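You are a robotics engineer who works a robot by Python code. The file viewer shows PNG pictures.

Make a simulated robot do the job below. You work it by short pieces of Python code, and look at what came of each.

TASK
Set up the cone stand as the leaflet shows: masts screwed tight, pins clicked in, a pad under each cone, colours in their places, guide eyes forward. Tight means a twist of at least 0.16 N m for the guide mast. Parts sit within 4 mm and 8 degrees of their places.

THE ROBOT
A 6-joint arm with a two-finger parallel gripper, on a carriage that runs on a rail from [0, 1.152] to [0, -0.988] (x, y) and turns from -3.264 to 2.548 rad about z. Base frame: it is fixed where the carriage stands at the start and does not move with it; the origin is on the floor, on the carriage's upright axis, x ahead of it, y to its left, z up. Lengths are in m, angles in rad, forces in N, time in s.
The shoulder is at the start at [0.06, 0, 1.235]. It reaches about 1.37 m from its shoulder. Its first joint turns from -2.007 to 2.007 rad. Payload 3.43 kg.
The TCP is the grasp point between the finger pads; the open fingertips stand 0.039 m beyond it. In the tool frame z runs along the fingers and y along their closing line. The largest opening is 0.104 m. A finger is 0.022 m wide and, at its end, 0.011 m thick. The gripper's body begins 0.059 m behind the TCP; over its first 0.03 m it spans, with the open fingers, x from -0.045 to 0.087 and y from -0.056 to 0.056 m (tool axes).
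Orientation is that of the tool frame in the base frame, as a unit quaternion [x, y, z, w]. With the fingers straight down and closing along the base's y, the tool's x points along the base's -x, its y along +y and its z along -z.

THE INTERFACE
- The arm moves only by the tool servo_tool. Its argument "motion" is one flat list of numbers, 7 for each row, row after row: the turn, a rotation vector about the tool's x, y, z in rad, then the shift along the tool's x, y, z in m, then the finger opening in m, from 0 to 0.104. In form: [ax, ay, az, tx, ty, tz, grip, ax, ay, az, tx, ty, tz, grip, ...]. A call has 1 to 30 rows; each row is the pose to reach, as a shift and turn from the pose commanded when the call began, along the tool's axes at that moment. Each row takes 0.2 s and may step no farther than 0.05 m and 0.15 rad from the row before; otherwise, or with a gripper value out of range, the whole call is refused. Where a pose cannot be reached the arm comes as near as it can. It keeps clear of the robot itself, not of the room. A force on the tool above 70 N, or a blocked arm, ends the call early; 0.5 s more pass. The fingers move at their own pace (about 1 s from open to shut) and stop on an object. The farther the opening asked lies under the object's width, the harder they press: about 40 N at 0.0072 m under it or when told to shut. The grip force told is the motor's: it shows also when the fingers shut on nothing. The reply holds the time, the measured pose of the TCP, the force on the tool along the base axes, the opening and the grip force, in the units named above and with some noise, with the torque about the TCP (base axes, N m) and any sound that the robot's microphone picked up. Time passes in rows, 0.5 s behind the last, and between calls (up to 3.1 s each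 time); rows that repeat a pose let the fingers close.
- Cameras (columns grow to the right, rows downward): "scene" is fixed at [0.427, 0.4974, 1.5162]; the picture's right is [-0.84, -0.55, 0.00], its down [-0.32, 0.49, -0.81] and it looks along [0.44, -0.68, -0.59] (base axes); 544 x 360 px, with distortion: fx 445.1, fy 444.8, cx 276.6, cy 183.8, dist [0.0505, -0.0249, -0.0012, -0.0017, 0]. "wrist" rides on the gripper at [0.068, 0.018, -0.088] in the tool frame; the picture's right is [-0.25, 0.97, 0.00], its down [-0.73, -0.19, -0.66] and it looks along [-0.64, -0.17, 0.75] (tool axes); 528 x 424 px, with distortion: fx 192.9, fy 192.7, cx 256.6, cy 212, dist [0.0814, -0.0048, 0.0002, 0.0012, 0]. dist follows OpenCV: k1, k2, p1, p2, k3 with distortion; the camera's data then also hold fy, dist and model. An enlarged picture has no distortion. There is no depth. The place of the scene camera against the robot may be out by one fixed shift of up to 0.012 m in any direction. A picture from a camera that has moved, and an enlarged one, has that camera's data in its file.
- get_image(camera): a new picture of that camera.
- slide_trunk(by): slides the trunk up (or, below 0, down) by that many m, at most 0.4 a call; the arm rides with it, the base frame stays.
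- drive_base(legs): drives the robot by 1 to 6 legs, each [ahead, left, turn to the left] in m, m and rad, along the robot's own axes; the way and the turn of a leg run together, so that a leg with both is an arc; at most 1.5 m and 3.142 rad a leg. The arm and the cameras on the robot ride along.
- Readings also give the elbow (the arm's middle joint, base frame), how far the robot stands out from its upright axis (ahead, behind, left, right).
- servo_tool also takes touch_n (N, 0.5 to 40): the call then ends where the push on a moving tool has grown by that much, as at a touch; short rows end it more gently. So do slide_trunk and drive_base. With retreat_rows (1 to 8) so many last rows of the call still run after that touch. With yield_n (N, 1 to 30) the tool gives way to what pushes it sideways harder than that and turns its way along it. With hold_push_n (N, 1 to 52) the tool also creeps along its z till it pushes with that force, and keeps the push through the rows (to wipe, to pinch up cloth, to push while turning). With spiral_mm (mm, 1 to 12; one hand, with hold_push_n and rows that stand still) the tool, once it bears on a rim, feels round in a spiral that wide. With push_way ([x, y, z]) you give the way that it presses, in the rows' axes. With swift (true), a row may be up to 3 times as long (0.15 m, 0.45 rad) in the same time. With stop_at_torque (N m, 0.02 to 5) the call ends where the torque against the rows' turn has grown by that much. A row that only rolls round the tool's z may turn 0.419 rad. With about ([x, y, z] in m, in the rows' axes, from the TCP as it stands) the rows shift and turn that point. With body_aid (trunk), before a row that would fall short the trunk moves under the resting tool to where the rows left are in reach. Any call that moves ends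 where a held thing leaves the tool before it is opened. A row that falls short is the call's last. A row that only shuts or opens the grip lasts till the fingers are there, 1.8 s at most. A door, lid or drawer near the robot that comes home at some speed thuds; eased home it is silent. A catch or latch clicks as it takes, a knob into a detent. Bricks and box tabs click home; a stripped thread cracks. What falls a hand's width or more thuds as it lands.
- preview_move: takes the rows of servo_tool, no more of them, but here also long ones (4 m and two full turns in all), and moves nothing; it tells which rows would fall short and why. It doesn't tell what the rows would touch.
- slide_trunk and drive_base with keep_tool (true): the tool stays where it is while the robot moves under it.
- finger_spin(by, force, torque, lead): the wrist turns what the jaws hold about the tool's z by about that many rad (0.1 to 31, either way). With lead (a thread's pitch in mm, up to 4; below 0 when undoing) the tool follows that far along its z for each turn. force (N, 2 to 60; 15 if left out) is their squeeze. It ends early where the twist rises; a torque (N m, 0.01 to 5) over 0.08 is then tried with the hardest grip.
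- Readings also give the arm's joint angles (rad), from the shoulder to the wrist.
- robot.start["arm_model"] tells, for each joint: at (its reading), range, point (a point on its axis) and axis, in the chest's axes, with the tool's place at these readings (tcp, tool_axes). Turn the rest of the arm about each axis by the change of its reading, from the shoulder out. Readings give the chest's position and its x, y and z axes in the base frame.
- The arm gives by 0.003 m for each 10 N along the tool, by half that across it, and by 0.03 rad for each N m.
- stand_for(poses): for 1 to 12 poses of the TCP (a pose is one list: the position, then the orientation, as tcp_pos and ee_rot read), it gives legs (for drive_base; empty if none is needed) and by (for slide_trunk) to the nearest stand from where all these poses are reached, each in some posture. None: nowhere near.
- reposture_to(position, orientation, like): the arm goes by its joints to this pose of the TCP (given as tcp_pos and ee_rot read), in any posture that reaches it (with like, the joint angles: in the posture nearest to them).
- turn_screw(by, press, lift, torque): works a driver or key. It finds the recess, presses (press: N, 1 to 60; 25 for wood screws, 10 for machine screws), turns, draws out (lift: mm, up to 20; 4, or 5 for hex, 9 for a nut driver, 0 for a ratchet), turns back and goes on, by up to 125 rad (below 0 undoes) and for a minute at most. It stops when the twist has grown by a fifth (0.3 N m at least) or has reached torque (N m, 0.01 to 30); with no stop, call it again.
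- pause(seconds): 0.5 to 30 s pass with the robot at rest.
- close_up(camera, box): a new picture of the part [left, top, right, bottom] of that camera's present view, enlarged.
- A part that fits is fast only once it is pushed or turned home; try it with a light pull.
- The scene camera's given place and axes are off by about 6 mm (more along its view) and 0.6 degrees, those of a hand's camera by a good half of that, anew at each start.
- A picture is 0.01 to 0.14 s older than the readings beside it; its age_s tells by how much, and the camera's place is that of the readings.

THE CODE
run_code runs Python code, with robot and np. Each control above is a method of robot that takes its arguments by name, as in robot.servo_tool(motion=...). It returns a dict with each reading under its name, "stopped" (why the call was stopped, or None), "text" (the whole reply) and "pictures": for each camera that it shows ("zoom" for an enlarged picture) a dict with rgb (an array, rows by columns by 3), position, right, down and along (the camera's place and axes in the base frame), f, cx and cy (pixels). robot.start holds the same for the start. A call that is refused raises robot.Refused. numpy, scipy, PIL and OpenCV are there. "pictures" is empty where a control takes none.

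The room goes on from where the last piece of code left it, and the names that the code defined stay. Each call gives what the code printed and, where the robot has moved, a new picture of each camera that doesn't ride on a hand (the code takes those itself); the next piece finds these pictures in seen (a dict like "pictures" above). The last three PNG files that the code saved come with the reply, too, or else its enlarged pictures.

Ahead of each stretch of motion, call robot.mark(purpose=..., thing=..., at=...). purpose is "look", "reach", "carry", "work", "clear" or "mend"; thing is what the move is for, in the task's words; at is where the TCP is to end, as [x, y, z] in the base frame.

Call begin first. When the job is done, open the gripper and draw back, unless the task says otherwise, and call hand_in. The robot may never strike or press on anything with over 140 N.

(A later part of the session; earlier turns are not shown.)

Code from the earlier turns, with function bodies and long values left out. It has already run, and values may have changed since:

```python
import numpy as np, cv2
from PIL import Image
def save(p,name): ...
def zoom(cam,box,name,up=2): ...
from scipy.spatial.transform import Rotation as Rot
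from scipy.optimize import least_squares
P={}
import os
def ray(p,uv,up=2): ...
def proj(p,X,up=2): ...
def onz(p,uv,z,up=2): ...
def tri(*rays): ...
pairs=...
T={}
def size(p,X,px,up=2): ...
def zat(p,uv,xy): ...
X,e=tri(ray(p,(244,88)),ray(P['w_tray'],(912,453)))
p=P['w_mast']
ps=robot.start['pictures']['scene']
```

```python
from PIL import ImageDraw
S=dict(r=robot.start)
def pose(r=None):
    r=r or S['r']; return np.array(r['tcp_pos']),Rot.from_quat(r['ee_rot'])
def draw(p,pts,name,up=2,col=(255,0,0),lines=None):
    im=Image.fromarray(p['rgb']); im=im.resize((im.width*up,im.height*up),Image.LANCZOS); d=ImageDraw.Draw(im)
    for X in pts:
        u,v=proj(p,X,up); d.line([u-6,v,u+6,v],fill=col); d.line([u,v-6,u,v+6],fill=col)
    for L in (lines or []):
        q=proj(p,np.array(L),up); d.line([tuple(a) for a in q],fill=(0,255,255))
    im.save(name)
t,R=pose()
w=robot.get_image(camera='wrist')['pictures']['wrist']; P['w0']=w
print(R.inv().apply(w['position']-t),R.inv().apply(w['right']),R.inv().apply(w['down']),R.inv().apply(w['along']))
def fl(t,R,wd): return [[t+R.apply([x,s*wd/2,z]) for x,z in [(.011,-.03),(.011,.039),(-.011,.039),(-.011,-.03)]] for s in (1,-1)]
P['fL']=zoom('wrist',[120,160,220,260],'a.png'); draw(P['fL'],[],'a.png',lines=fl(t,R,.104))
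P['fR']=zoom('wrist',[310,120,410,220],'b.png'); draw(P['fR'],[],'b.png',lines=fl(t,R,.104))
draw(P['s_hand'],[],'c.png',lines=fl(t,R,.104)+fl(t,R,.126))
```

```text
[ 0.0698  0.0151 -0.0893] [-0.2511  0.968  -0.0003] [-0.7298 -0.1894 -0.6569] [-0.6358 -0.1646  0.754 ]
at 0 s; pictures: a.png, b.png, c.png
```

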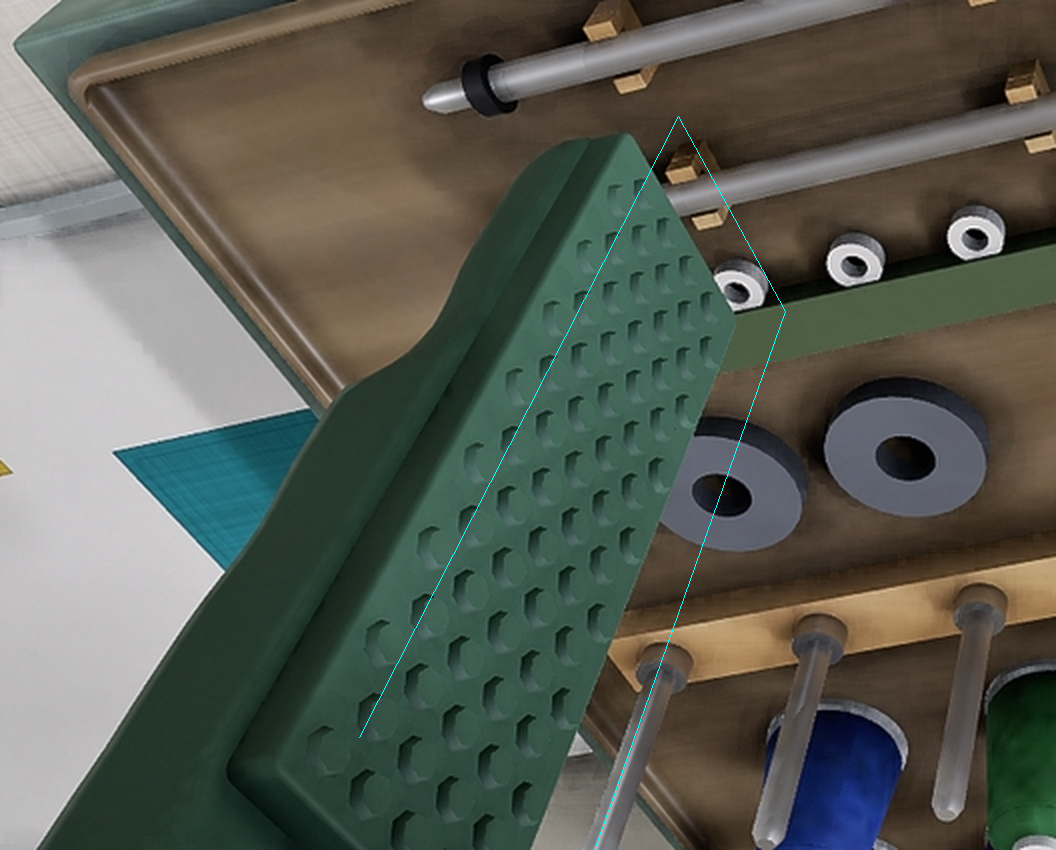

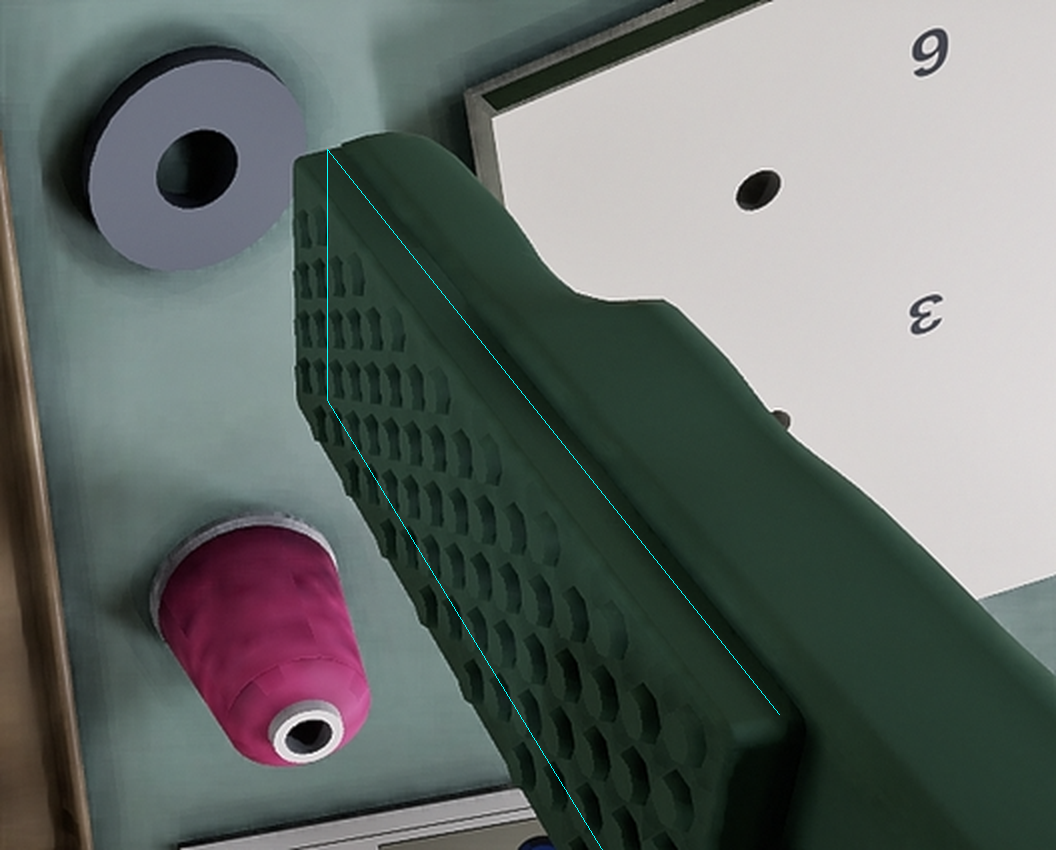

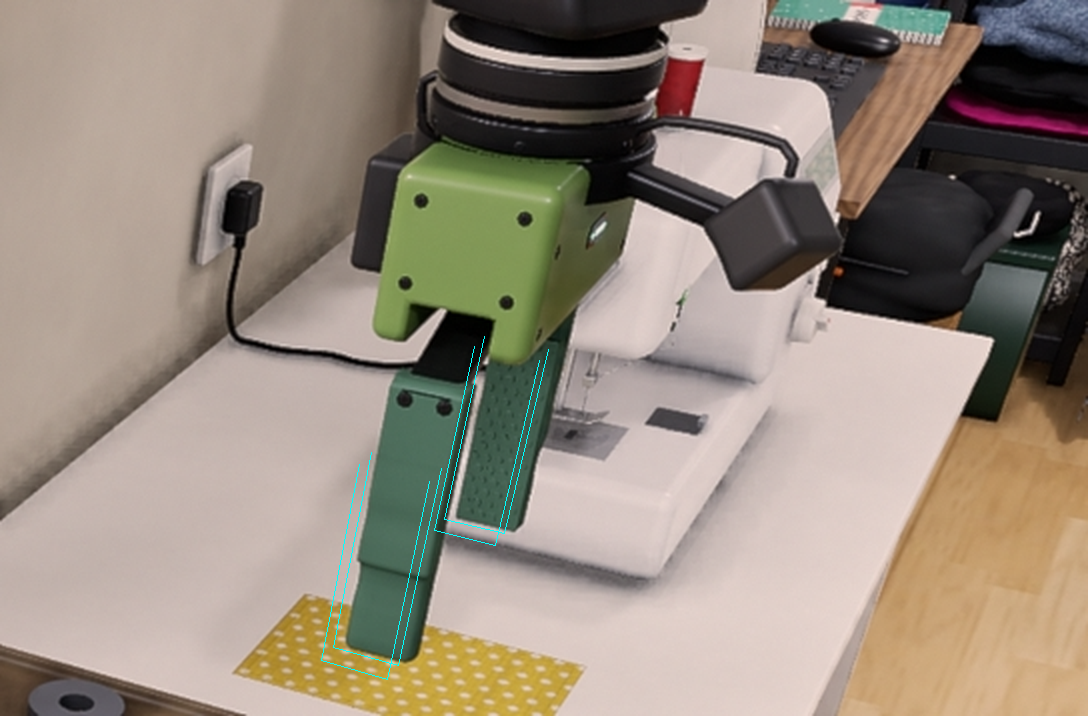

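```python
from scipy.spatial.transform import Slerp
from scipy.interpolate import CubicSpline
R0=Rot.from_quat([0,1,0,0])
def RY(deg): return Rot.from_euler('z',deg,degrees=True)*R0
S['cmd']=pose(); S['grip']=0.104; LOG=[]
def show(r):
    R=Rot.from_quat(r['ee_rot'])
    print('t',r['t'],'tcp',np.array(r['tcp_pos']),'rot',np.round(np.degrees((R*R0.inv()).as_rotvec()),2),'F',r['contact_force'],'T',r['wrist_torque'],'w',r['width'],r['finger_force'],'stop:',r['stopped'])
    known=('t:','tcp_pos','ee_rot','contact_force','wrist_torque','width','finger_force','joint angles','elbow','trunk travel','robot x','stands out','chest')
    for l in r['text'].split('\n'):
        if not l.startswith(known): print('   |',l)
def plan(wps,start=None,g0=None,vmax=0.042,wmax=0.13,blend=0.04,acc=0.02):
    """wps: (pos,Rot or None,grip or None); corners rounded; returns list of (pos,Rot,grip)"""
    p0,Ra=start or S['cmd']; g=S['grip'] if g0 is None else g0
    ps=[np.array(p0)];Rs=[Ra];gs=[g]
    for p,R,gg in wps:
        ps.append(np.array(p,float));Rs.append(R if R is not None else Rs[-1]);gs.append(gg if gg is not None else gs[-1])
    ps=np.array(ps);n=len(ps)
    L=np.array([max(np.linalg.norm(ps[i+1]-ps[i]),(Rs[i+1]*Rs[i].inv()).magnitude()*vmax/wmax,1e-4) for i in range(n-1)])
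    s=np.r_[0,np.cumsum(L)]; ss=np.linspace(0,s[-1],1500)
    def lin(x): return np.stack([np.interp(x,s,ps[:,k]) for k in range(3)],-1)
    pp=lin(ss)
    for i in range(1,n-1):
        b=min(blend,L[i-1]/2,L[i]/2); m=(ss>s[i]-b)&(ss<s[i]+b); u=((ss[m]-s[i]+b)/(2*b))[:,None]
        pp[m]=(1-u)**2*lin(s[i]-b)+2*u*(1-u)*ps[i]+u**2*lin(s[i]+b)
    # trapezoid in path length
    v=np.minimum(vmax,np.sqrt(2*acc*np.minimum(ss,s[-1]-ss))+0.003); tt=np.r_[0,np.cumsum(np.diff(ss)/((v[1:]+v[:-1])/2))]
    N=max(1,int(np.ceil(tt[-1]))); sk=np.interp(np.arange(1,N+1)*tt[-1]/N,tt,ss); sk[-1]=s[-1]
    sl=Slerp(s,Rot.concatenate(Rs))
    return [(np.array([np.interp(x,ss,pp[:,k]) for k in range(3)]),sl(min(x,s[-1])),float(np.interp(x,s,gs))) for x in sk]
def rows(path,start=None):
    p0,Ra=start or S['cmd']; m=[]
    for p,R,g in path: m+=list((Ra.inv()*R).as_rotvec())+list(Ra.inv().apply(p-p0))+[float(np.clip(g,0,.104))]
    return [float(x) for x in m]
def run(path,quiet=False,**kw):
    r=robot.servo_tool(motion=rows(path),**kw); S['r']=r; LOG.append(r); S['grip']=path[-1][2]
    if r['stopped'] or 'hold_push_n' in kw or 'yield_n' in kw: resync()
    else: S['cmd']=(path[-1][0],path[-1][1])
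    if not quiet: show(r); print('   meas-cmd mm',np.round((pose()[0]-S['cmd'][0])*1000,1))
    return r
def resync():
    t,R=pose(); F=R.inv().apply(S['r']['contact_force']); 
    S['cmd']=(t-R.apply(F*np.array([.00015,.00015,.0003])),R)
def move(wps,**kw):
    pk={k:kw.pop(k) for k in ('vmax','wmax','blend','acc') if k in kw}
    path=plan(wps,**pk)
    while len(path)>30:
        r=run(path[:30],**kw); path=path[30:]
        if r['stopped']: return r
    return run(path,**kw)
def grip(g,n=1): return run([(S['cmd'][0],S['cmd'][1],g)]*n)
def wshot(key,box=None,name=None,up=2):
    p=robot.get_image(camera='wrist')['pictures']['wrist'] if box is None else robot.close_up(camera='wrist',box=[int(b) for b in box])['pictures']['zoom']
    p['tcp']=pose(); p['cam']='wrist'; p['width']=S['r']['width']; P[key]=p
    if name: draw(p,[],name,up)
    return p
for k in ('w_tray','w_plate','w_mast','w_leaf','w0','fL','fR'): P[k]['tcp']=pose(); P[k]['cam']='wrist'; P[k]['width']=.104
robot.mark(purpose='reach',thing='pin',at=[0.903,-0.239,0.955])
move([([0.85,-0.239,1.10],R0,0.05),([0.895,-0.239,1.04],R0,0.04)])
p=wshot('w1',None,'a.png'); t,R=pose(); print(R.inv().apply(p['position']-t),R.inv().apply(p['along']))
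```

```text
t 2.8 tcp [ 0.8953 -0.2401  1.0407] rot [ 0.    0.11 -0.11] F [-0.4, 0.1, -0.1] T [0.0, 0.02, 0.0] w 0.0398 0.1 stop: None
   | joints allow a turn about the tool's z of: [3.316, -2.618]
   meas-cmd mm [ 0.3 -1.1  0.7]
[ 0.0706  0.0167 -0.0873] [-0.6364 -0.164   0.7536]
at 3 s; pictures: scene, a.png
```

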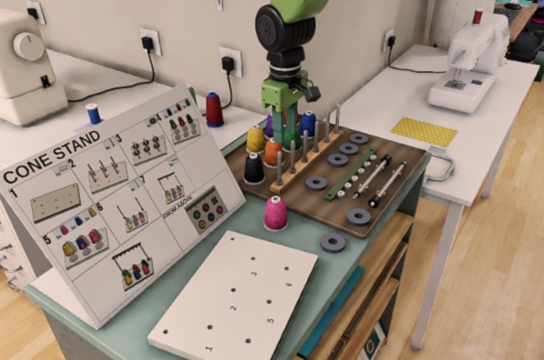

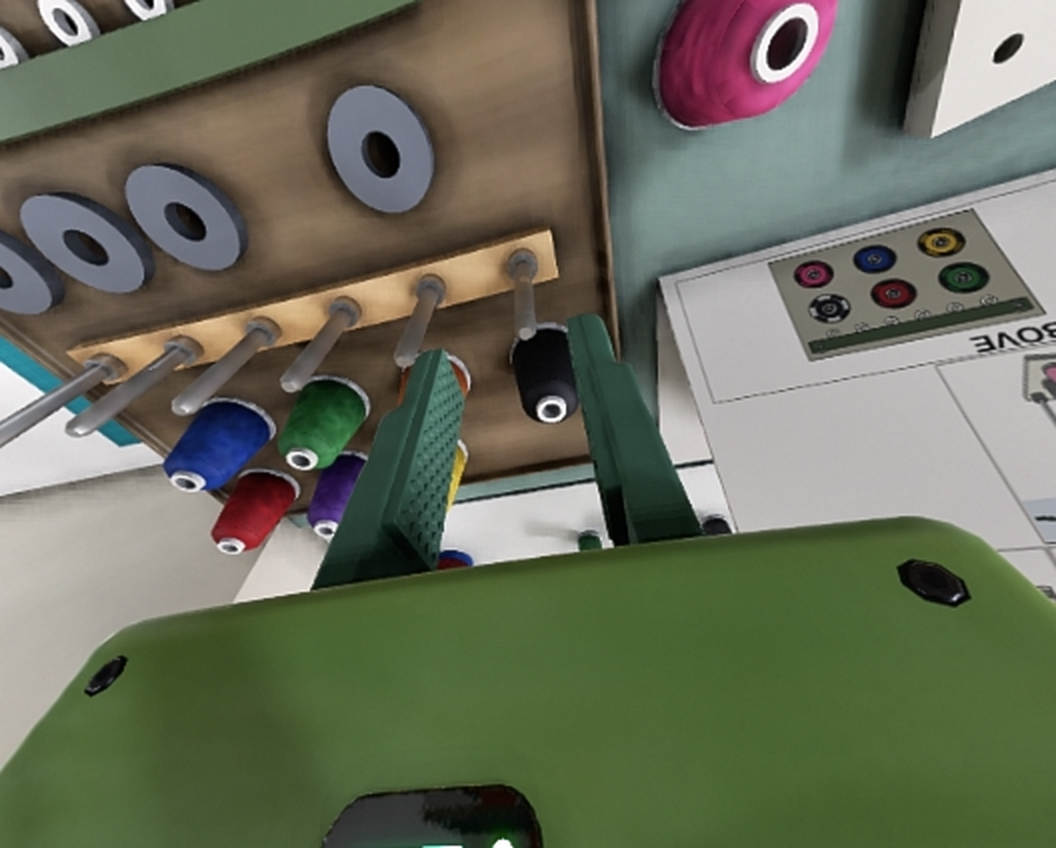

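```python
print(P['w1']['position']-P['w0']['position'], np.array([0.895,-0.239,1.04])-np.array(robot.start['tcp_pos']))
for k in ('right','down','along'): print(P['w0'][k],P['w1'][k])
print(S['r']['text'])
wshot('w1a',[150,30,330,230],'a.png')
wshot('w1b',[0,60,190,290],'b.png')
wshot('w1c',[350,0,528,140],'c.png')
```

```text
[ 0.2985  0.0003 -0.1477] [ 0.2988 -0.0002 -0.1465]
[0.253  0.9675 0.0003] [0.2525 0.9676 0.0005]
[ 0.7294 -0.1909  0.6569] [ 0.7304 -0.1909  0.6558]
[ 0.6355 -0.1659 -0.754 ] [ 0.6346 -0.1653 -0.7549]
t: 2.8
tcp_pos: [0.8953, -0.2401, 1.0407]
ee_rot: [0.001, 1.0, 0.0, -0.001]
contact_force: [-0.4, 0.1, -0.1]
wrist_torque: [0.0, 0.02, 0.0]
width: 0.0398
finger_force: 0.1
joint angles: [0.279, 0.923, 0.0, 1.639, -0.002, 0.581, -0.276]
elbow: [0.6181, -0.1569, 1.6142]
joints allow a turn about the tool's z of: [3.316, -2.618]
trunk travel left (down, up): [-0.85, 0.14]
robot x, y, heading: [0.0017, -0.0007, -0.005]
stands out: [0.965, 0.247, 1.382, 1.218]
chest position: [-0.0001, 0.0004, 1.2341]
chest axes: [[1.0, 0.0, 0.0001], [0.0, 1.0, 0.0], [-0.0001, 0.0, 1.0]]
at 3 s; pictures: a.png, b.png, c.png
```

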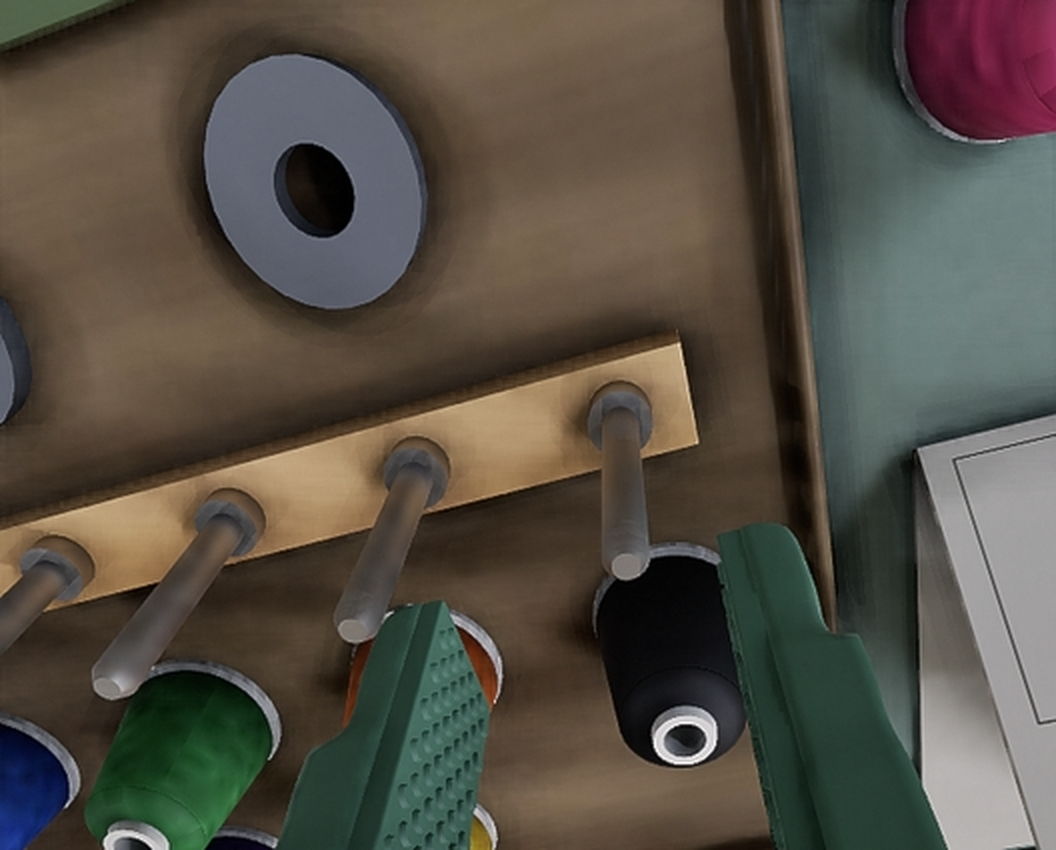

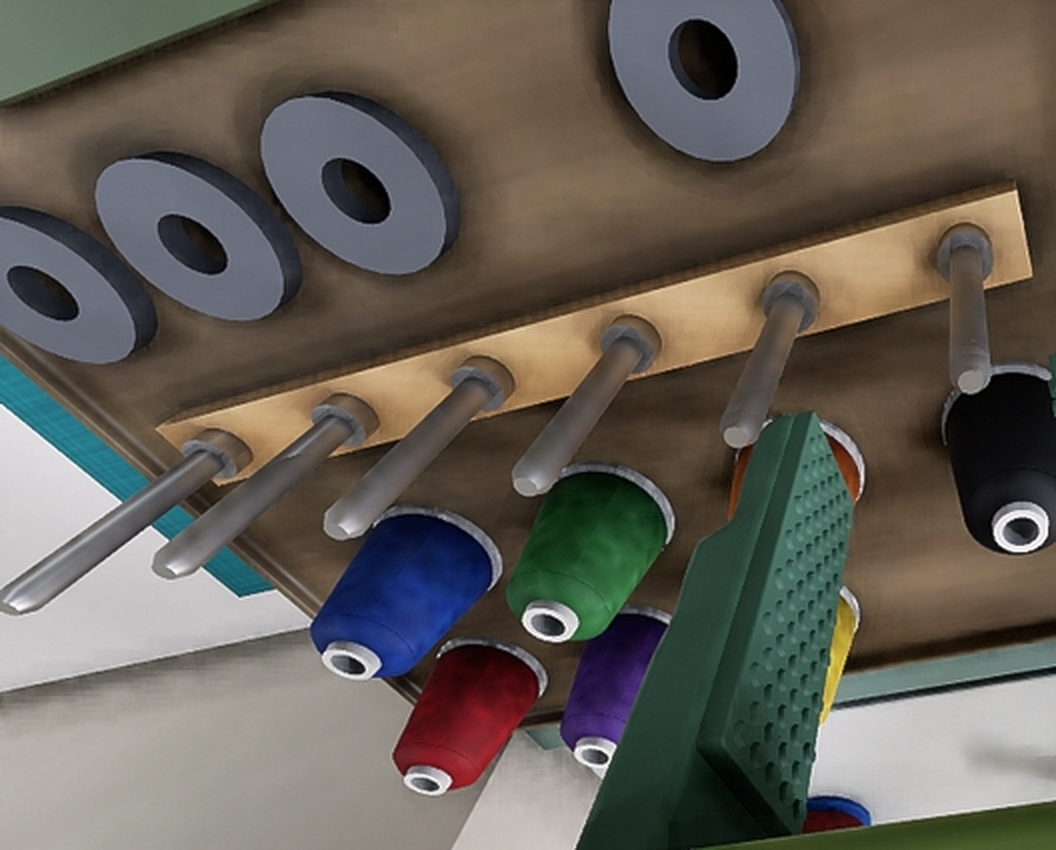

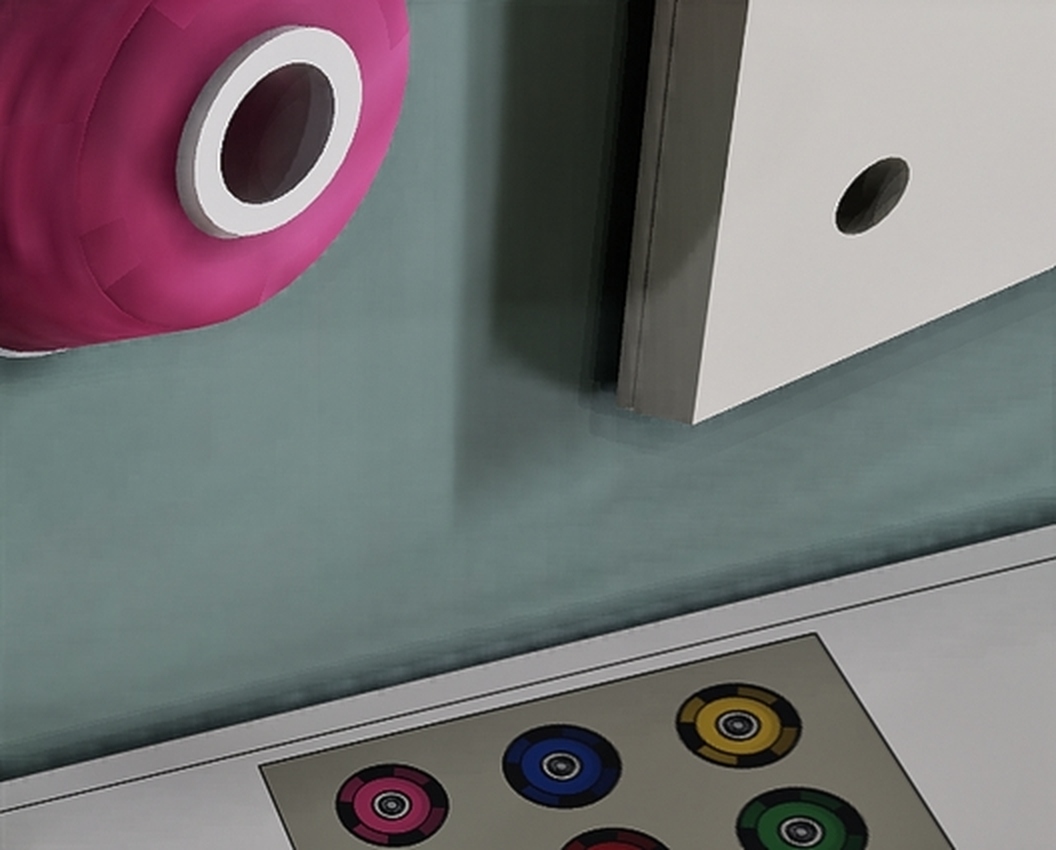

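```python
OBS=[]
for k,(a,ua,b,ub) in pairs.items():
    if k.startswith('mast') : continue
    OBS+= [(k,a,ua),(k,b,ub)]
OBS+=[('pink','s_pink',(244,88)),('pink','w_tray',(912,453)),('pink','w1c',(277,132)),
('mR','s_plate',(530,97)),('mR','w1c',(872,195)),('h3','s_plate',(636,198)),
('cornerBR','s_plate',(504,53)),('cornerBR','w1c',(693,424)),
('padB','w1a',(314,190)),('padC','w1b',(356,190)),('padD','w1b',(193,244)),('padE','w1b',(42,293)),('padE','s_cone',(843,292)),
('pin1','w1a',(626,566)),('pin2','w1a',(352,630)),('pin3','w1a',(108,688)),('pin4','w1b',(336,530)),('pin5','w1b',(163,572)),('pin6','w1b',(10,607)),
('black','w1a',(685,739)),('green','w1b',(547,623)),('blue','w1b',(347,663)),('red','w1b',(425,782)),('purple','w1b',(594,755)),
('rackN','w1a',(681,342)),('rackF','w1a',(698,442)),('rackN','s_pin',(361,652)),('rackF','s_pin',(245,607)),('rackN','w_tray',(729,490)),('rackF','w_tray',(735,525)),
('col1','w1a',(620,420)),('col1','s_pin',(357,548)),('col2','w1a',(414,476)),('col2','s_pin',(513,408)),('col3','w1a',(225,528)),('col3','s_pin',(658,279)),
('leafR','w1a',(917,451)),('leafR','w_tray',(843,517)),('leafR','s_leaf',(594,336)),
]
FOBS=[('fL',(630,131),1,-1),('fL',(738,320),-1,-1),('fR',(294,156),1,1),('fR',(296,403),-1,1),('w1a',(444,601),1,-1),('w1a',(492,700),-1,-1),('w1a',(718,535),1,1)]
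def camR(p): return np.stack([p['right'],p['down'],p['along']],1)
MOUNT=[]
def addmount(p):
    t,R=p['tcp']; MOUNT.append((R.inv().apply(p['position']-t),R.inv()*Rot.from_matrix(camR(p))))
addmount(P['w0']);addmount(P['w1'])
def mount(): return np.mean([m[0] for m in MOUNT],0),Rot.concatenate([m[1] for m in MOUNT]).mean()
def tcp_from_cam(p):
    mt,mR=mount(); R=Rot.from_matrix(camR(p))*mR.inv(); return p['position']-R.apply(mt),R
CAL=dict(w=np.zeros(6),s=np.zeros(6))
def cor(p,c=None):
    if isinstance(p,str): p=P[p]
    if c is None: c=CAL['w'] if p.get('cam')=='wrist' else CAL['s']
    M=Rot.from_matrix(camR(p)).as_matrix(); M2=M@Rot.from_rotvec(c[:3]).as_matrix(); q=dict(p)
    q['position']=p['position']+M@c[3:6]; q['right'],q['down'],q['along']=M2.T; return q
def BA(verbose=True):
    names=sorted({o[0] for o in OBS}); names=[n for n in names if sum(o[0]==n for o in OBS)>=2]
    obs=[o for o in OBS if o[0] in names]
    X0=[tri(*[ray(cor(o[1]),o[2]) for o in obs if o[0]==n])[0] for n in names]
    keys={o[1] for o in obs}|{f[0] for f in FOBS}
    TC={k:tcp_from_cam(P[k]) for k in keys if P[k].get('cam')=='wrist'}
    def res(x,det=False):
        C={k:cor(k,x[:6] if P[k].get('cam')=='wrist' else x[6:12]) for k in keys}; X=x[14:].reshape(-1,3); out=[]
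        for n,k,uv in obs:
            Xi=X[names.index(n)]; p=C[k]; z=(Xi-p['position'])@p['along']; pm=2*p['f']/z
            sig=np.hypot(1.5,0.0003*pm); out+=list((proj(p,Xi)-uv)/sig)
        for k,uv,sx,sy in FOBS:
            t,R=TC[k]; Xi=t+R.apply([sx*x[12],sy*P[k]['width']/2,x[13]]); p=C[k]; pm=2*p['f']/((Xi-p['position'])@p['along'])
            out+=list((proj(p,Xi)-uv)/np.hypot(1.5,0.0003*pm))
        out+=list(x[:3]/.006)+list(x[3:6]/.003)+list(x[6:9]/.01)+list(x[9:12]/.01)+[(x[12]-.011)/.0005,(x[13]-.039)/.0005]
        return np.array(out)
    x0=np.r_[CAL['w'],CAL['s'],.011,.039,np.ravel(X0)]
    s=least_squares(res,x0,loss='soft_l1',x_scale=0.001); x=s.x
    CAL['w'],CAL['s']=x[:6],x[6:12]
    for n,Xi in zip(names,x[14:].reshape(-1,3)): T[n]=Xi
    r=res(x); sd=np.sqrt(np.diag(np.linalg.inv(s.jac.T@s.jac)))
    print('wrist',np.degrees(x[:3]),x[3:6]*1e3,'sd',np.degrees(sd[:3]),sd[3:6]*1e3); print('scene',np.degrees(x[6:9]),x[9:12]*1e3,'finger',x[12:14],'rms',r.std())
    for i,o in enumerate(obs+FOBS):
        if np.hypot(*r[2*i:2*i+2])>2: print('  off',o,r[2*i:2*i+2])
    if verbose:
        for n in names: print(n,T[n])
BA()
mt,mR=mount(); print('true cam in tool',mt+mR.apply(CAL['w'][3:]))
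```

```text
wrist [-0.0292  0.016   0.0952] [ 2.7809 -0.5172  2.3634] sd [0.0767 0.0997 0.1929] [0.4017 0.4637 0.6161]
scene [ 0.146  -0.1266  0.3966] [-4.2695  3.5228  7.8925] finger [0.0105 0.0389] rms 1.757806723941244
  off ('pin5', 's_cone', (634, 119)) [ 0.1288 -2.398 ]
  off ('w1a', (444, 601), 1, -1) [  5.6591 -15.4124]
  off ('w1a', (492, 700), -1, -1) [  3.6781 -13.3835]
  off ('w1a', (718, 535), 1, 1) [ -5.2524 -12.7303]
barhole [ 0.7865 -0.2657  0.8735]
black [ 0.9834 -0.2364  0.9339]
blue [ 0.9824 -0.5054  0.9333]
col1 [ 0.9084 -0.2361  0.8855]
col2 [ 0.9087 -0.2967  0.8849]
col3 [ 0.9094 -0.3579  0.8837]
cornerBL [0.8552 0.2415 0.8811]
cornerBR [ 0.9078 -0.0337  0.88  ]
cornerFR [ 0.7113 -0.0709  0.8799]
eye1 [ 0.7703 -0.2909  0.8709]
eye5 [ 0.77   -0.4425  0.8704]
green [ 0.9829 -0.4163  0.9331]
h1 [0.7823 0.1715 0.881 ]
h2 [0.798  0.0877 0.8809]
h4 [0.7133 0.1583 0.8809]
h5 [0.7294 0.0748 0.8808]
h6 [ 0.7454 -0.0087  0.8803]
leafR [ 0.9476 -0.1521  0.8637]
mL [0.8377 0.2179 0.8813]
mR [ 0.8823 -0.0184  0.8801]
orange [ 0.9837 -0.3265  0.9337]
padA [ 0.6987 -0.2336  0.8737]
padB [ 0.8398 -0.2962  0.8731]
padC [ 0.8435 -0.4184  0.873 ]
padD [ 0.8438 -0.4842  0.8719]
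padE [ 0.8437 -0.5506  0.871 ]
padT [ 0.7116 -0.1352  0.8681]
pin1 [ 0.9091 -0.2366  0.9676]
pin2 [ 0.9089 -0.2971  0.9667]
pin3 [ 0.9083 -0.3557  0.9676]
pin4 [ 0.9086 -0.4167  0.9663]
pin5 [ 0.9082 -0.4759  0.9669]
pin6 [ 0.9084 -0.5363  0.9656]
pink [ 0.8474 -0.1276  0.9277]
purple [ 1.0634 -0.4471  0.9327]
rackF [ 0.9227 -0.2165  0.8773]
rackN [ 0.895  -0.2162  0.8773]
red [ 1.0637 -0.5371  0.9319]
yellow [ 1.0639 -0.3573  0.9327]
true cam in tool [ 0.0684  0.0183 -0.0862]
at 3 s; pictures: none, as the robot has not moved
```

```python
CAL['f']=np.array([.011,.039,.1])
def BA(verbose=True):
    names=sorted({o[0] for o in OBS}); names=[n for n in names if sum(o[0]==n for o in OBS)>=2]
    obs=[o for o in OBS if o[0] in names]
    X0=[tri(*[ray(cor(o[1]),o[2]) for o in obs if o[0]==n])[0] for n in names]
    keys={o[1] for o in obs}|{f[0] for f in FOBS}
    TC={k:tcp_from_cam(P[k]) for k in keys if P[k].get('cam')=='wrist'}
    def res(x):
        C={k:cor(k,x[:6] if P[k].get('cam')=='wrist' else x[6:12]) for k in keys}; X=x[15:].reshape(-1,3); out=[]
        for n,k,uv in obs:
            Xi=X[names.index(n)]; p=C[k]; z=(Xi-p['position'])@p['along']; pm=2*p['f']/z
            sig=np.hypot(1.5,0.0003*pm); out+=list((proj(p,Xi)-uv)/sig)
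        for k,uv,sx,sy in FOBS:
            t,R=TC[k]; w=P[k]['width']; Xi=t+R.apply([sx*x[12],sy*w/2,x[13]-x[14]*(.104-w)]); p=C[k]; pm=2*p['f']/((Xi-p['position'])@p['along'])
            out+=list((proj(p,Xi)-uv)/np.hypot(1.5,0.0003*pm))
        out+=list(x[:3]/.006)+list(x[3:6]/.003)+list(x[6:9]/.01)+list(x[9:12]/.01)+[(x[12]-.011)/.0005,(x[13]-.039)/.0005]
        return np.array(out)
    x0=np.r_[CAL['w'],CAL['s'],CAL['f'],np.ravel(X0)]
    s=least_squares(res,x0,loss='soft_l1',x_scale=0.001); x=s.x
    CAL['w'],CAL['s'],CAL['f']=x[:6],x[6:12],x[12:15]
    for n,Xi in zip(names,x[15:].reshape(-1,3)): T[n]=Xi
    r=res(x); sd=np.sqrt(np.diag(np.linalg.inv(s.jac.T@s.jac)))
    print('wrist',np.degrees(x[:3]),x[3:6]*1e3,'sd',np.degrees(sd[:3]),sd[3:6]*1e3); print('scene',np.degrees(x[6:9]),x[9:12]*1e3,'finger',x[12:15],'rms',r.std())
    for i,o in enumerate(obs+FOBS):
        if np.hypot(*r[2*i:2*i+2])>2: print('  off',o,r[2*i:2*i+2])
    if verbose:
        for n in names: print(n,T[n])
    mt,mR=mount(); print('true cam in tool',mt+mR.apply(CAL['w'][3:]))
BA()
print(tcp_from_cam(P['w1'])[0],S['cmd'][0])
t,R=tcp_from_cam(P['w0'])
draw(cor('s_hand'),[],'c.png',lines=fl(t,R,.104)+fl(t,R,.126))
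```

```text
wrist [-0.0296  0.015   0.091 ] [ 2.7636 -0.1882  2.2817] sd [0.0716 0.0915 0.1607] [0.3553 0.4219 0.5905]
scene [ 0.1498 -0.1272  0.3935] [-4.3707  3.2753  7.8621] finger [0.0105 0.0389 0.1792] rms 0.4742548222438401
  off ('pin5', 's_cone', (634, 119)) [ 0.1281 -2.3986]
  off ('w1a', (444, 601), 1, -1) [ 1.7437 -1.0353]
  off ('w1a', (492, 700), -1, -1) [1.1576 3.1856]
  off ('w1a', (718, 535), 1, 1) [-2.081   0.2035]
barhole [ 0.7867 -0.2658  0.8738]
black [ 0.9836 -0.2364  0.9342]
blue [ 0.9826 -0.5054  0.9336]
col1 [ 0.9085 -0.2362  0.8857]
col2 [ 0.9089 -0.2968  0.8852]
col3 [ 0.9096 -0.358   0.884 ]
cornerBL [0.8554 0.2414 0.8814]
cornerBR [ 0.9079 -0.0337  0.8802]
cornerFR [ 0.7115 -0.071   0.8802]
eye1 [ 0.7704 -0.291   0.8712]
eye5 [ 0.7702 -0.4425  0.8707]
green [ 0.9831 -0.4164  0.9334]
h1 [0.7825 0.1715 0.8813]
h2 [0.7982 0.0876 0.8812]
h4 [0.7135 0.1582 0.8811]
h5 [0.7295 0.0747 0.881 ]
h6 [ 0.7455 -0.0087  0.8805]
leafR [ 0.9478 -0.1522  0.8639]
mL [0.8379 0.2178 0.8815]
mR [ 0.8825 -0.0185  0.8804]
orange [ 0.9839 -0.3266  0.934 ]
padA [ 0.6988 -0.2337  0.874 ]
padB [ 0.84   -0.2962  0.8734]
padC [ 0.8437 -0.4185  0.8733]
padD [ 0.844  -0.4842  0.8721]
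padE [ 0.8439 -0.5507  0.8712]
padT [ 0.7118 -0.1353  0.8683]
pin1 [ 0.9092 -0.2367  0.9679]
pin2 [ 0.9091 -0.2971  0.967 ]
pin3 [ 0.9085 -0.3558  0.9679]
pin4 [ 0.9088 -0.4168  0.9666]
pin5 [ 0.9084 -0.476   0.9672]
pin6 [ 0.9086 -0.5363  0.9659]
pink [ 0.8476 -0.1277  0.928 ]
purple [ 1.0636 -0.4472  0.933 ]
rackF [ 0.9229 -0.2165  0.8776]
rackN [ 0.8952 -0.2163  0.8775]
red [ 1.0639 -0.5372  0.9322]
yellow [ 1.0641 -0.3573  0.933 ]
true cam in tool [ 0.0682  0.0182 -0.0864]
[ 0.8949 -0.2393  1.0397] [ 0.895 -0.239  1.04 ]
at 3 s; pictures: c.png
```

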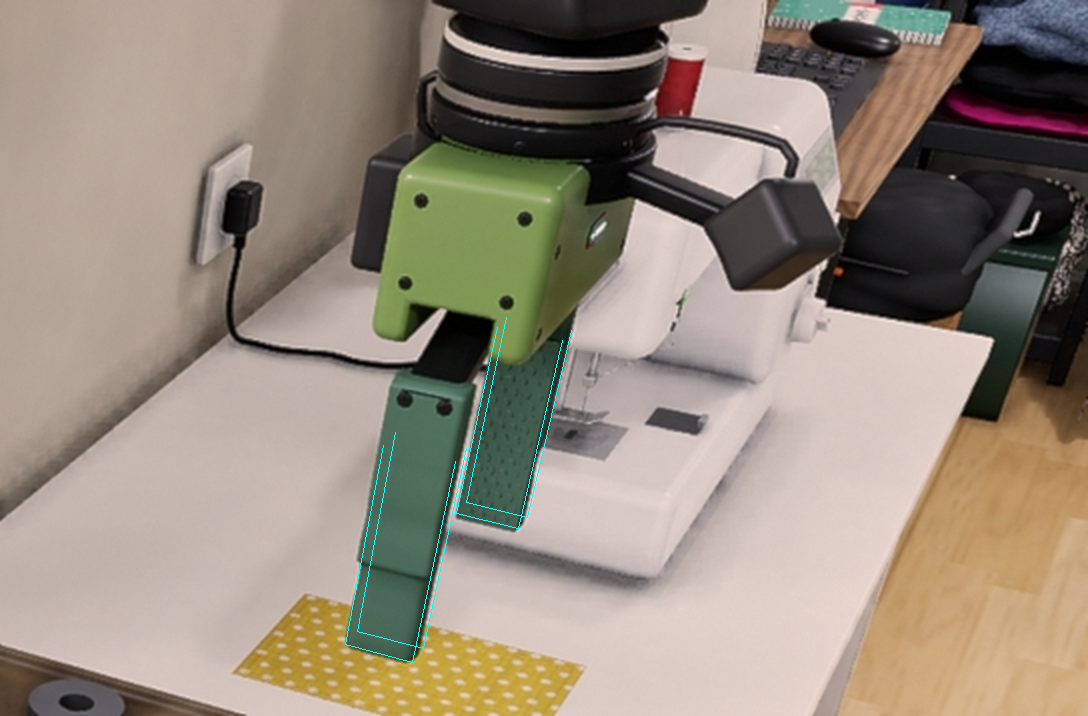

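```python
def tcp(key='_'):
    p=wshot(key); addmount(p); return tcp_from_cam(p)
PIN=[np.array([0.9088,-0.2366-0.06*i]) for i in range(6)]
x,y=PIN[0]
robot.mark(purpose='reach',thing='pin',at=[x,y,0.95])
move([([x,y,1.005],R0,0.032),([x,y,0.95],R0,0.022)])
print(tcp()[0])
grip(0.0)
wshot('g1',[200,80,340,220],'a.png')
```

```text
t 4.1 tcp [ 0.9097 -0.2386  0.9501] rot [0.   0.46 0.  ] F [-0.3, 0.7, 0.6] T [0.01, 0.0, 0.0] w 0.0216 0.1 stop: None
   | joints allow a turn about the tool's z of: [3.142, -2.618]
   meas-cmd mm [ 0.9 -2.   0.1]
[ 0.9097 -0.2371  0.949 ]
t 4.8 tcp [ 0.9094 -0.2387  0.9503] rot [ 0.34 -0.23  0.  ] F [0.5, -0.2, -0.1] T [-0.01, -0.03, -0.01] w 0.0102 40.0 stop: None
   | mean force: [-0.45, 0.03, -0.05]
   | joints allow a turn about the tool's z of: [3.142, -2.618]
   meas-cmd mm [ 0.6 -2.1  0.3]
at 5 s; pictures: scene, a.png
```

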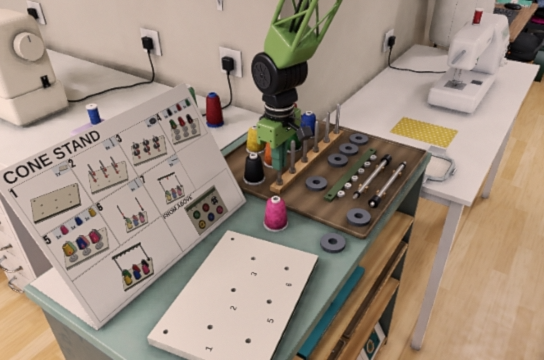

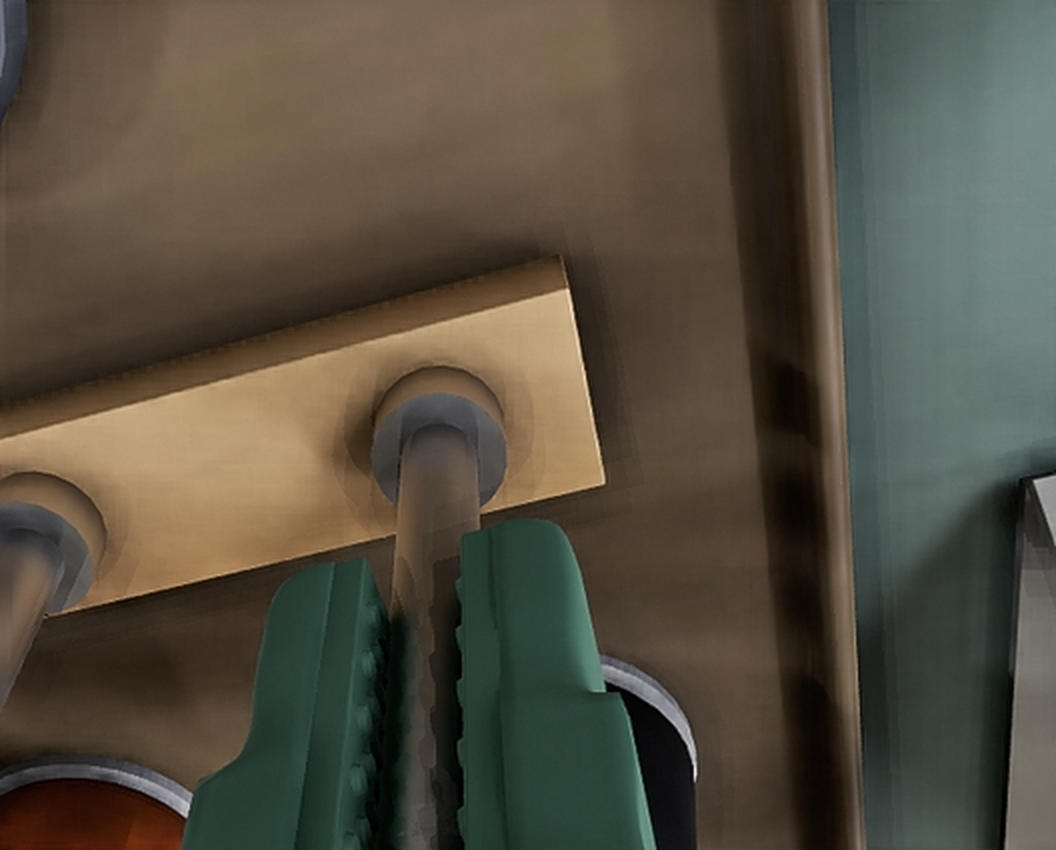

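```python
o,d=ray(cor('s_leaf'),(450,56)); print('leaflet top',o+d*(-0.152-o[1])/d[1])
h=T['h1']
robot.mark(purpose='carry',thing='pin',at=[h[0],h[1],0.9525])
move([([x,y,1.045],R0,0),([h[0],h[1],1.045],R0,0),([h[0],h[1],0.982],R0,0)],blend=0.045)
print(tcp('w2')[0]); draw(cor('w2'),[T[k] for k in ('h1','h2','h4','h5','mL')],'b.png')
wshot('w2a',[205,60,325,200],'a.png')
u=proj(cor(robot.start['pictures']['scene']),h+[0,0,.02],1)
P['s2']=zoom('scene',[int(u[0]-45),int(u[1]-30),int(u[0]+45),int(u[1]+30)],'c.png')
```

```text
leaflet top [ 1.093  -0.152   1.1225]
t 8.5 tcp [0.7832 0.1716 0.9824] rot [0. 0. 0.] F [-0.5, -1.0, -0.3] T [0.0, -0.02, 0.03] w 0.0102 39.5 stop: None
   | joints allow a turn about the tool's z of: [2.793, -3.142]
   meas-cmd mm [0.7 0.1 0.4]
[0.7824 0.1716 0.9833]
at 8 s; pictures: scene, b.png, a.png, c.png
```

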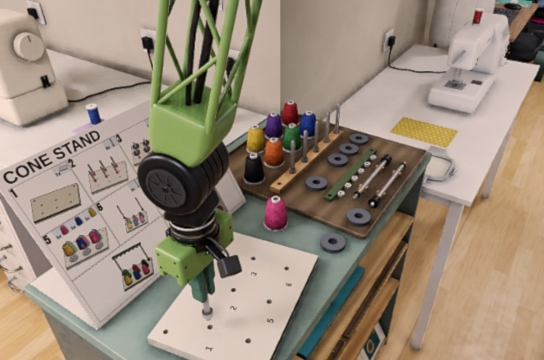

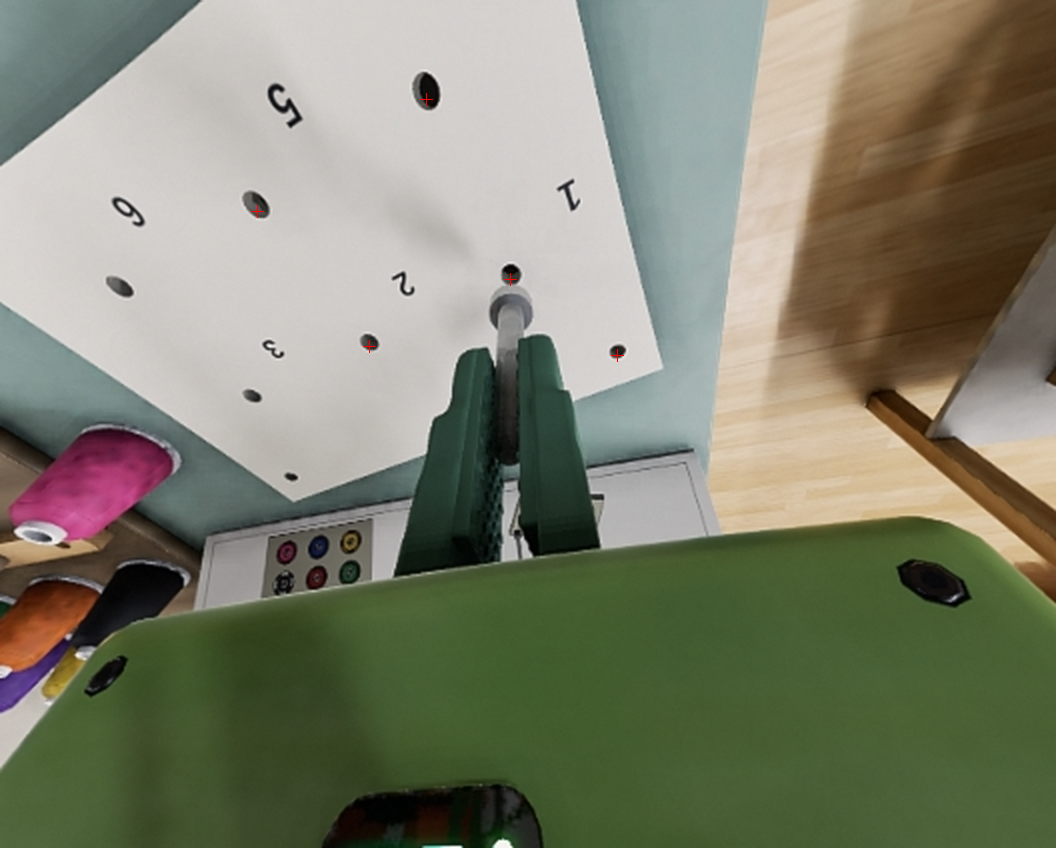

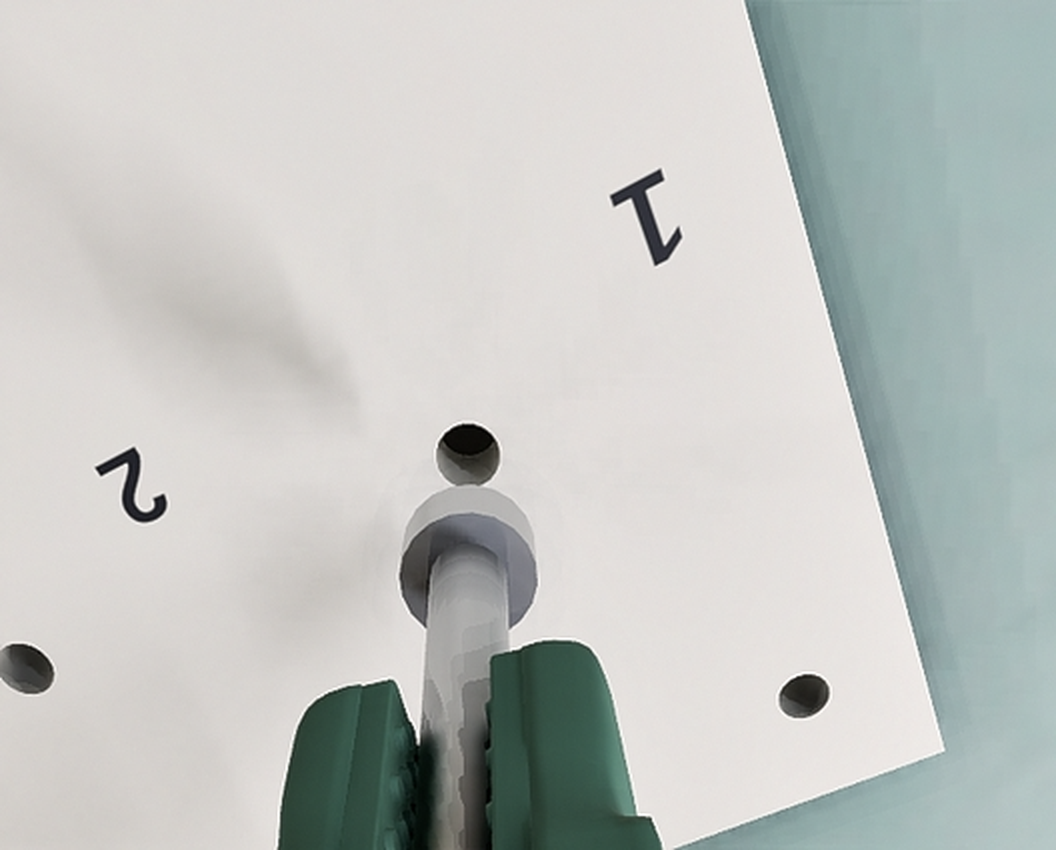

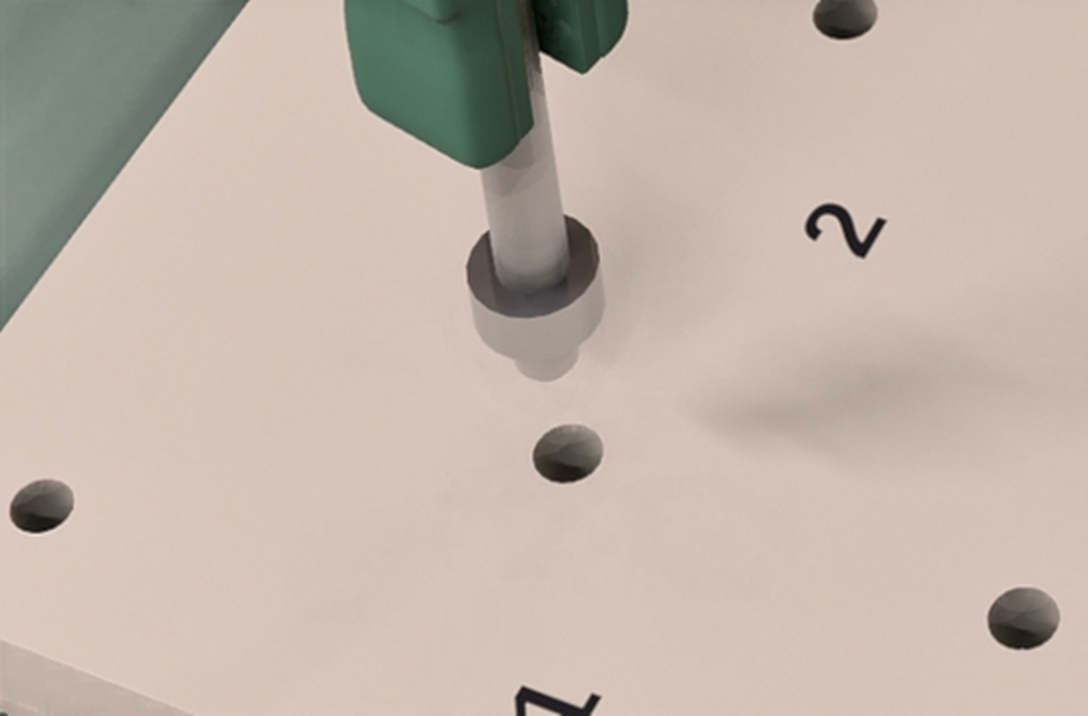

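```python
AM=robot.start['arm_model']
def fk(q,chest=(0,0.0004,1.2341),full=False):
    R=Rot.identity(); t=np.zeros(3); pts=[]
    for i in range(7):
        a=np.array(AM['axis'][i]); pt=np.array(AM['point'][i]); pts.append(R.apply(pt)+t+chest)
        if np.linalg.norm(a)<.5: continue
        Ri=Rot.from_rotvec(a/np.linalg.norm(a)*(q[i]-AM['at'][i])); t=R.apply(pt-Ri.apply(pt))+t; R=R*Ri
    out=R.apply(AM['tcp'])+t+chest, R*Rot.from_matrix(np.array(AM['tool_axes']).T)
    return (*out,pts) if full else out
for r,k in ((robot.start,'w0'),(LOG[0],'w1'),(LOG[2],'g1'),(LOG[3],'w2')):
    a,Ra=fk(r['joint angles'],r['chest position']); b,Rb=tcp_from_cam(P[k]); print(a,b,np.array(r['tcp_pos']),np.degrees((Ra*R0.inv()).as_rotvec()),np.degrees((Rb*R0.inv()).as_rotvec()))
def blob(p,X,rad=0.012,dark=True):
    """centre of a dark hole near X in an undistorted picture, in up=2 pixels"""
    q=cor(p); c=proj(q,X,1); z=(X-q['position'])@q['along']; rp=int(rad*q['f']/z*1.3)
    g=cv2.cvtColor(p['rgb'],cv2.COLOR_RGB2GRAY).astype(np.float32)
    x0,y0=max(0,int(c[0])-rp),max(0,int(c[1])-rp); sub=g[y0:int(c[1])+rp,x0:int(c[0])+rp]
    sub=cv2.resize(sub,None,fx=4,fy=4,interpolation=cv2.INTER_CUBIC)
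    th=np.median(sub)*0.8; m=(sub<th).astype(np.uint8)
    cs,_=cv2.findContours(m,cv2.RETR_EXTERNAL,cv2.CHAIN_APPROX_NONE); cn=max(cs,key=cv2.contourArea)
    (u,v),ax,ang=cv2.fitEllipse(cv2.convexHull(cn)); u=(u+.5)/4-.5+x0; v=(v+.5)/4-.5+y0
    return ((u+.5)*2-.5,(v+.5)*2-.5),np.array(ax)/4*z/q['f']
def zoomat(cam,X,half,key,name=None):
    base=wshot('_') if cam=='wrist' else robot.start['pictures']['scene']
    u=proj(cor(base),np.array(X),1); H,W=base['rgb'].shape[:2]; hy=half*H/W
    l=int(np.clip(u[0]-half,0,W-2*half)); t=int(np.clip(u[1]-hy,0,H-2*hy)); box=[l,t,int(l+2*half),int(t+2*hy)]
    if cam=='wrist': return wshot(key,box,name)
    p=robot.close_up(camera='scene',box=box)['pictures']['zoom']; P[key]=p
    if name: draw(p,[],name)
    return p
T['h3']=onz(cor('s_plate'),(636,198),.8805)
for k in ('h1','h2','h3','h4','h5','h6','mL','mR'):
    p=zoomat('wrist',T[k],44,'w2'+k); uv,ax=blob(p,T[k],0.009); print(k,uv,ax,onz(cor(p),uv,.881),T[k])
```

```text
[ 0.5965 -0.2399  1.1868] [ 0.5968 -0.2404  1.1878] [ 0.5962 -0.2388  1.1865] [-0.0123 -0.0234 -0.0034] [ 0.0104  0.0138 -0.0829]
[ 0.8949 -0.2391  1.0395] [ 0.8952 -0.24    1.04  ] [ 0.8953 -0.2401  1.0407] [-0.0377  0.1024 -0.0786] [ 0.0391  0.09   -0.0562]
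[ 0.9091 -0.237   0.9487] [ 0.9103 -0.2366  0.9495] [ 0.9094 -0.2387  0.9503] [ 0.3106 -0.1165 -0.0319] [ 0.2193 -0.1096 -0.1414]
[0.784  0.1713 0.9826] [0.7824 0.1716 0.9833] [0.7832 0.1716 0.9824] [ 0.0043 -0.0261 -0.0036] [-0.095   0.1324 -0.0801]
h1 (531.8412170410156, 397.13036346435547) [0.0098 0.01  ] [0.7803 0.1721 0.881 ] [0.7825 0.1715 0.8813]
h2 (527.1863098144531, 413.4835205078125) [0.0081 0.0107] [0.7962 0.0888 0.881 ] [0.7982 0.0876 0.8812]
h3 (512.9295959472656, 424.3849639892578) [0.0068 0.0114] [0.8121 0.0055 0.881 ] [0.8142 0.0042 0.8805]
h4 (533.3184967041016, 374.51026916503906) [0.0097 0.013 ] [0.7116 0.159  0.881 ] [0.7135 0.1582 0.8811]
h5 (518.7691802978516, 389.9520568847656) [0.0084 0.0128] [0.7275 0.0758 0.881 ] [0.7295 0.0747 0.881 ]
h6 (501.3129119873047, 409.1265563964844) [0.0071 0.0132] [ 0.7434 -0.0074  0.881 ] [ 0.7455 -0.0087  0.8805]
mL (542.9975128173828, 407.40838623046875) [0.0075 0.0093] [0.8357 0.2183 0.881 ] [0.8379 0.2178 0.8815]
mR (519.1282501220703, 425.58585357666016) [0.0054 0.0098] [ 0.8805 -0.0172  0.881 ] [ 0.8825 -0.0185  0.8804]
at 8 s; pictures: 059_zoom.png, 061_zoom.png, 063_zoom.png
```

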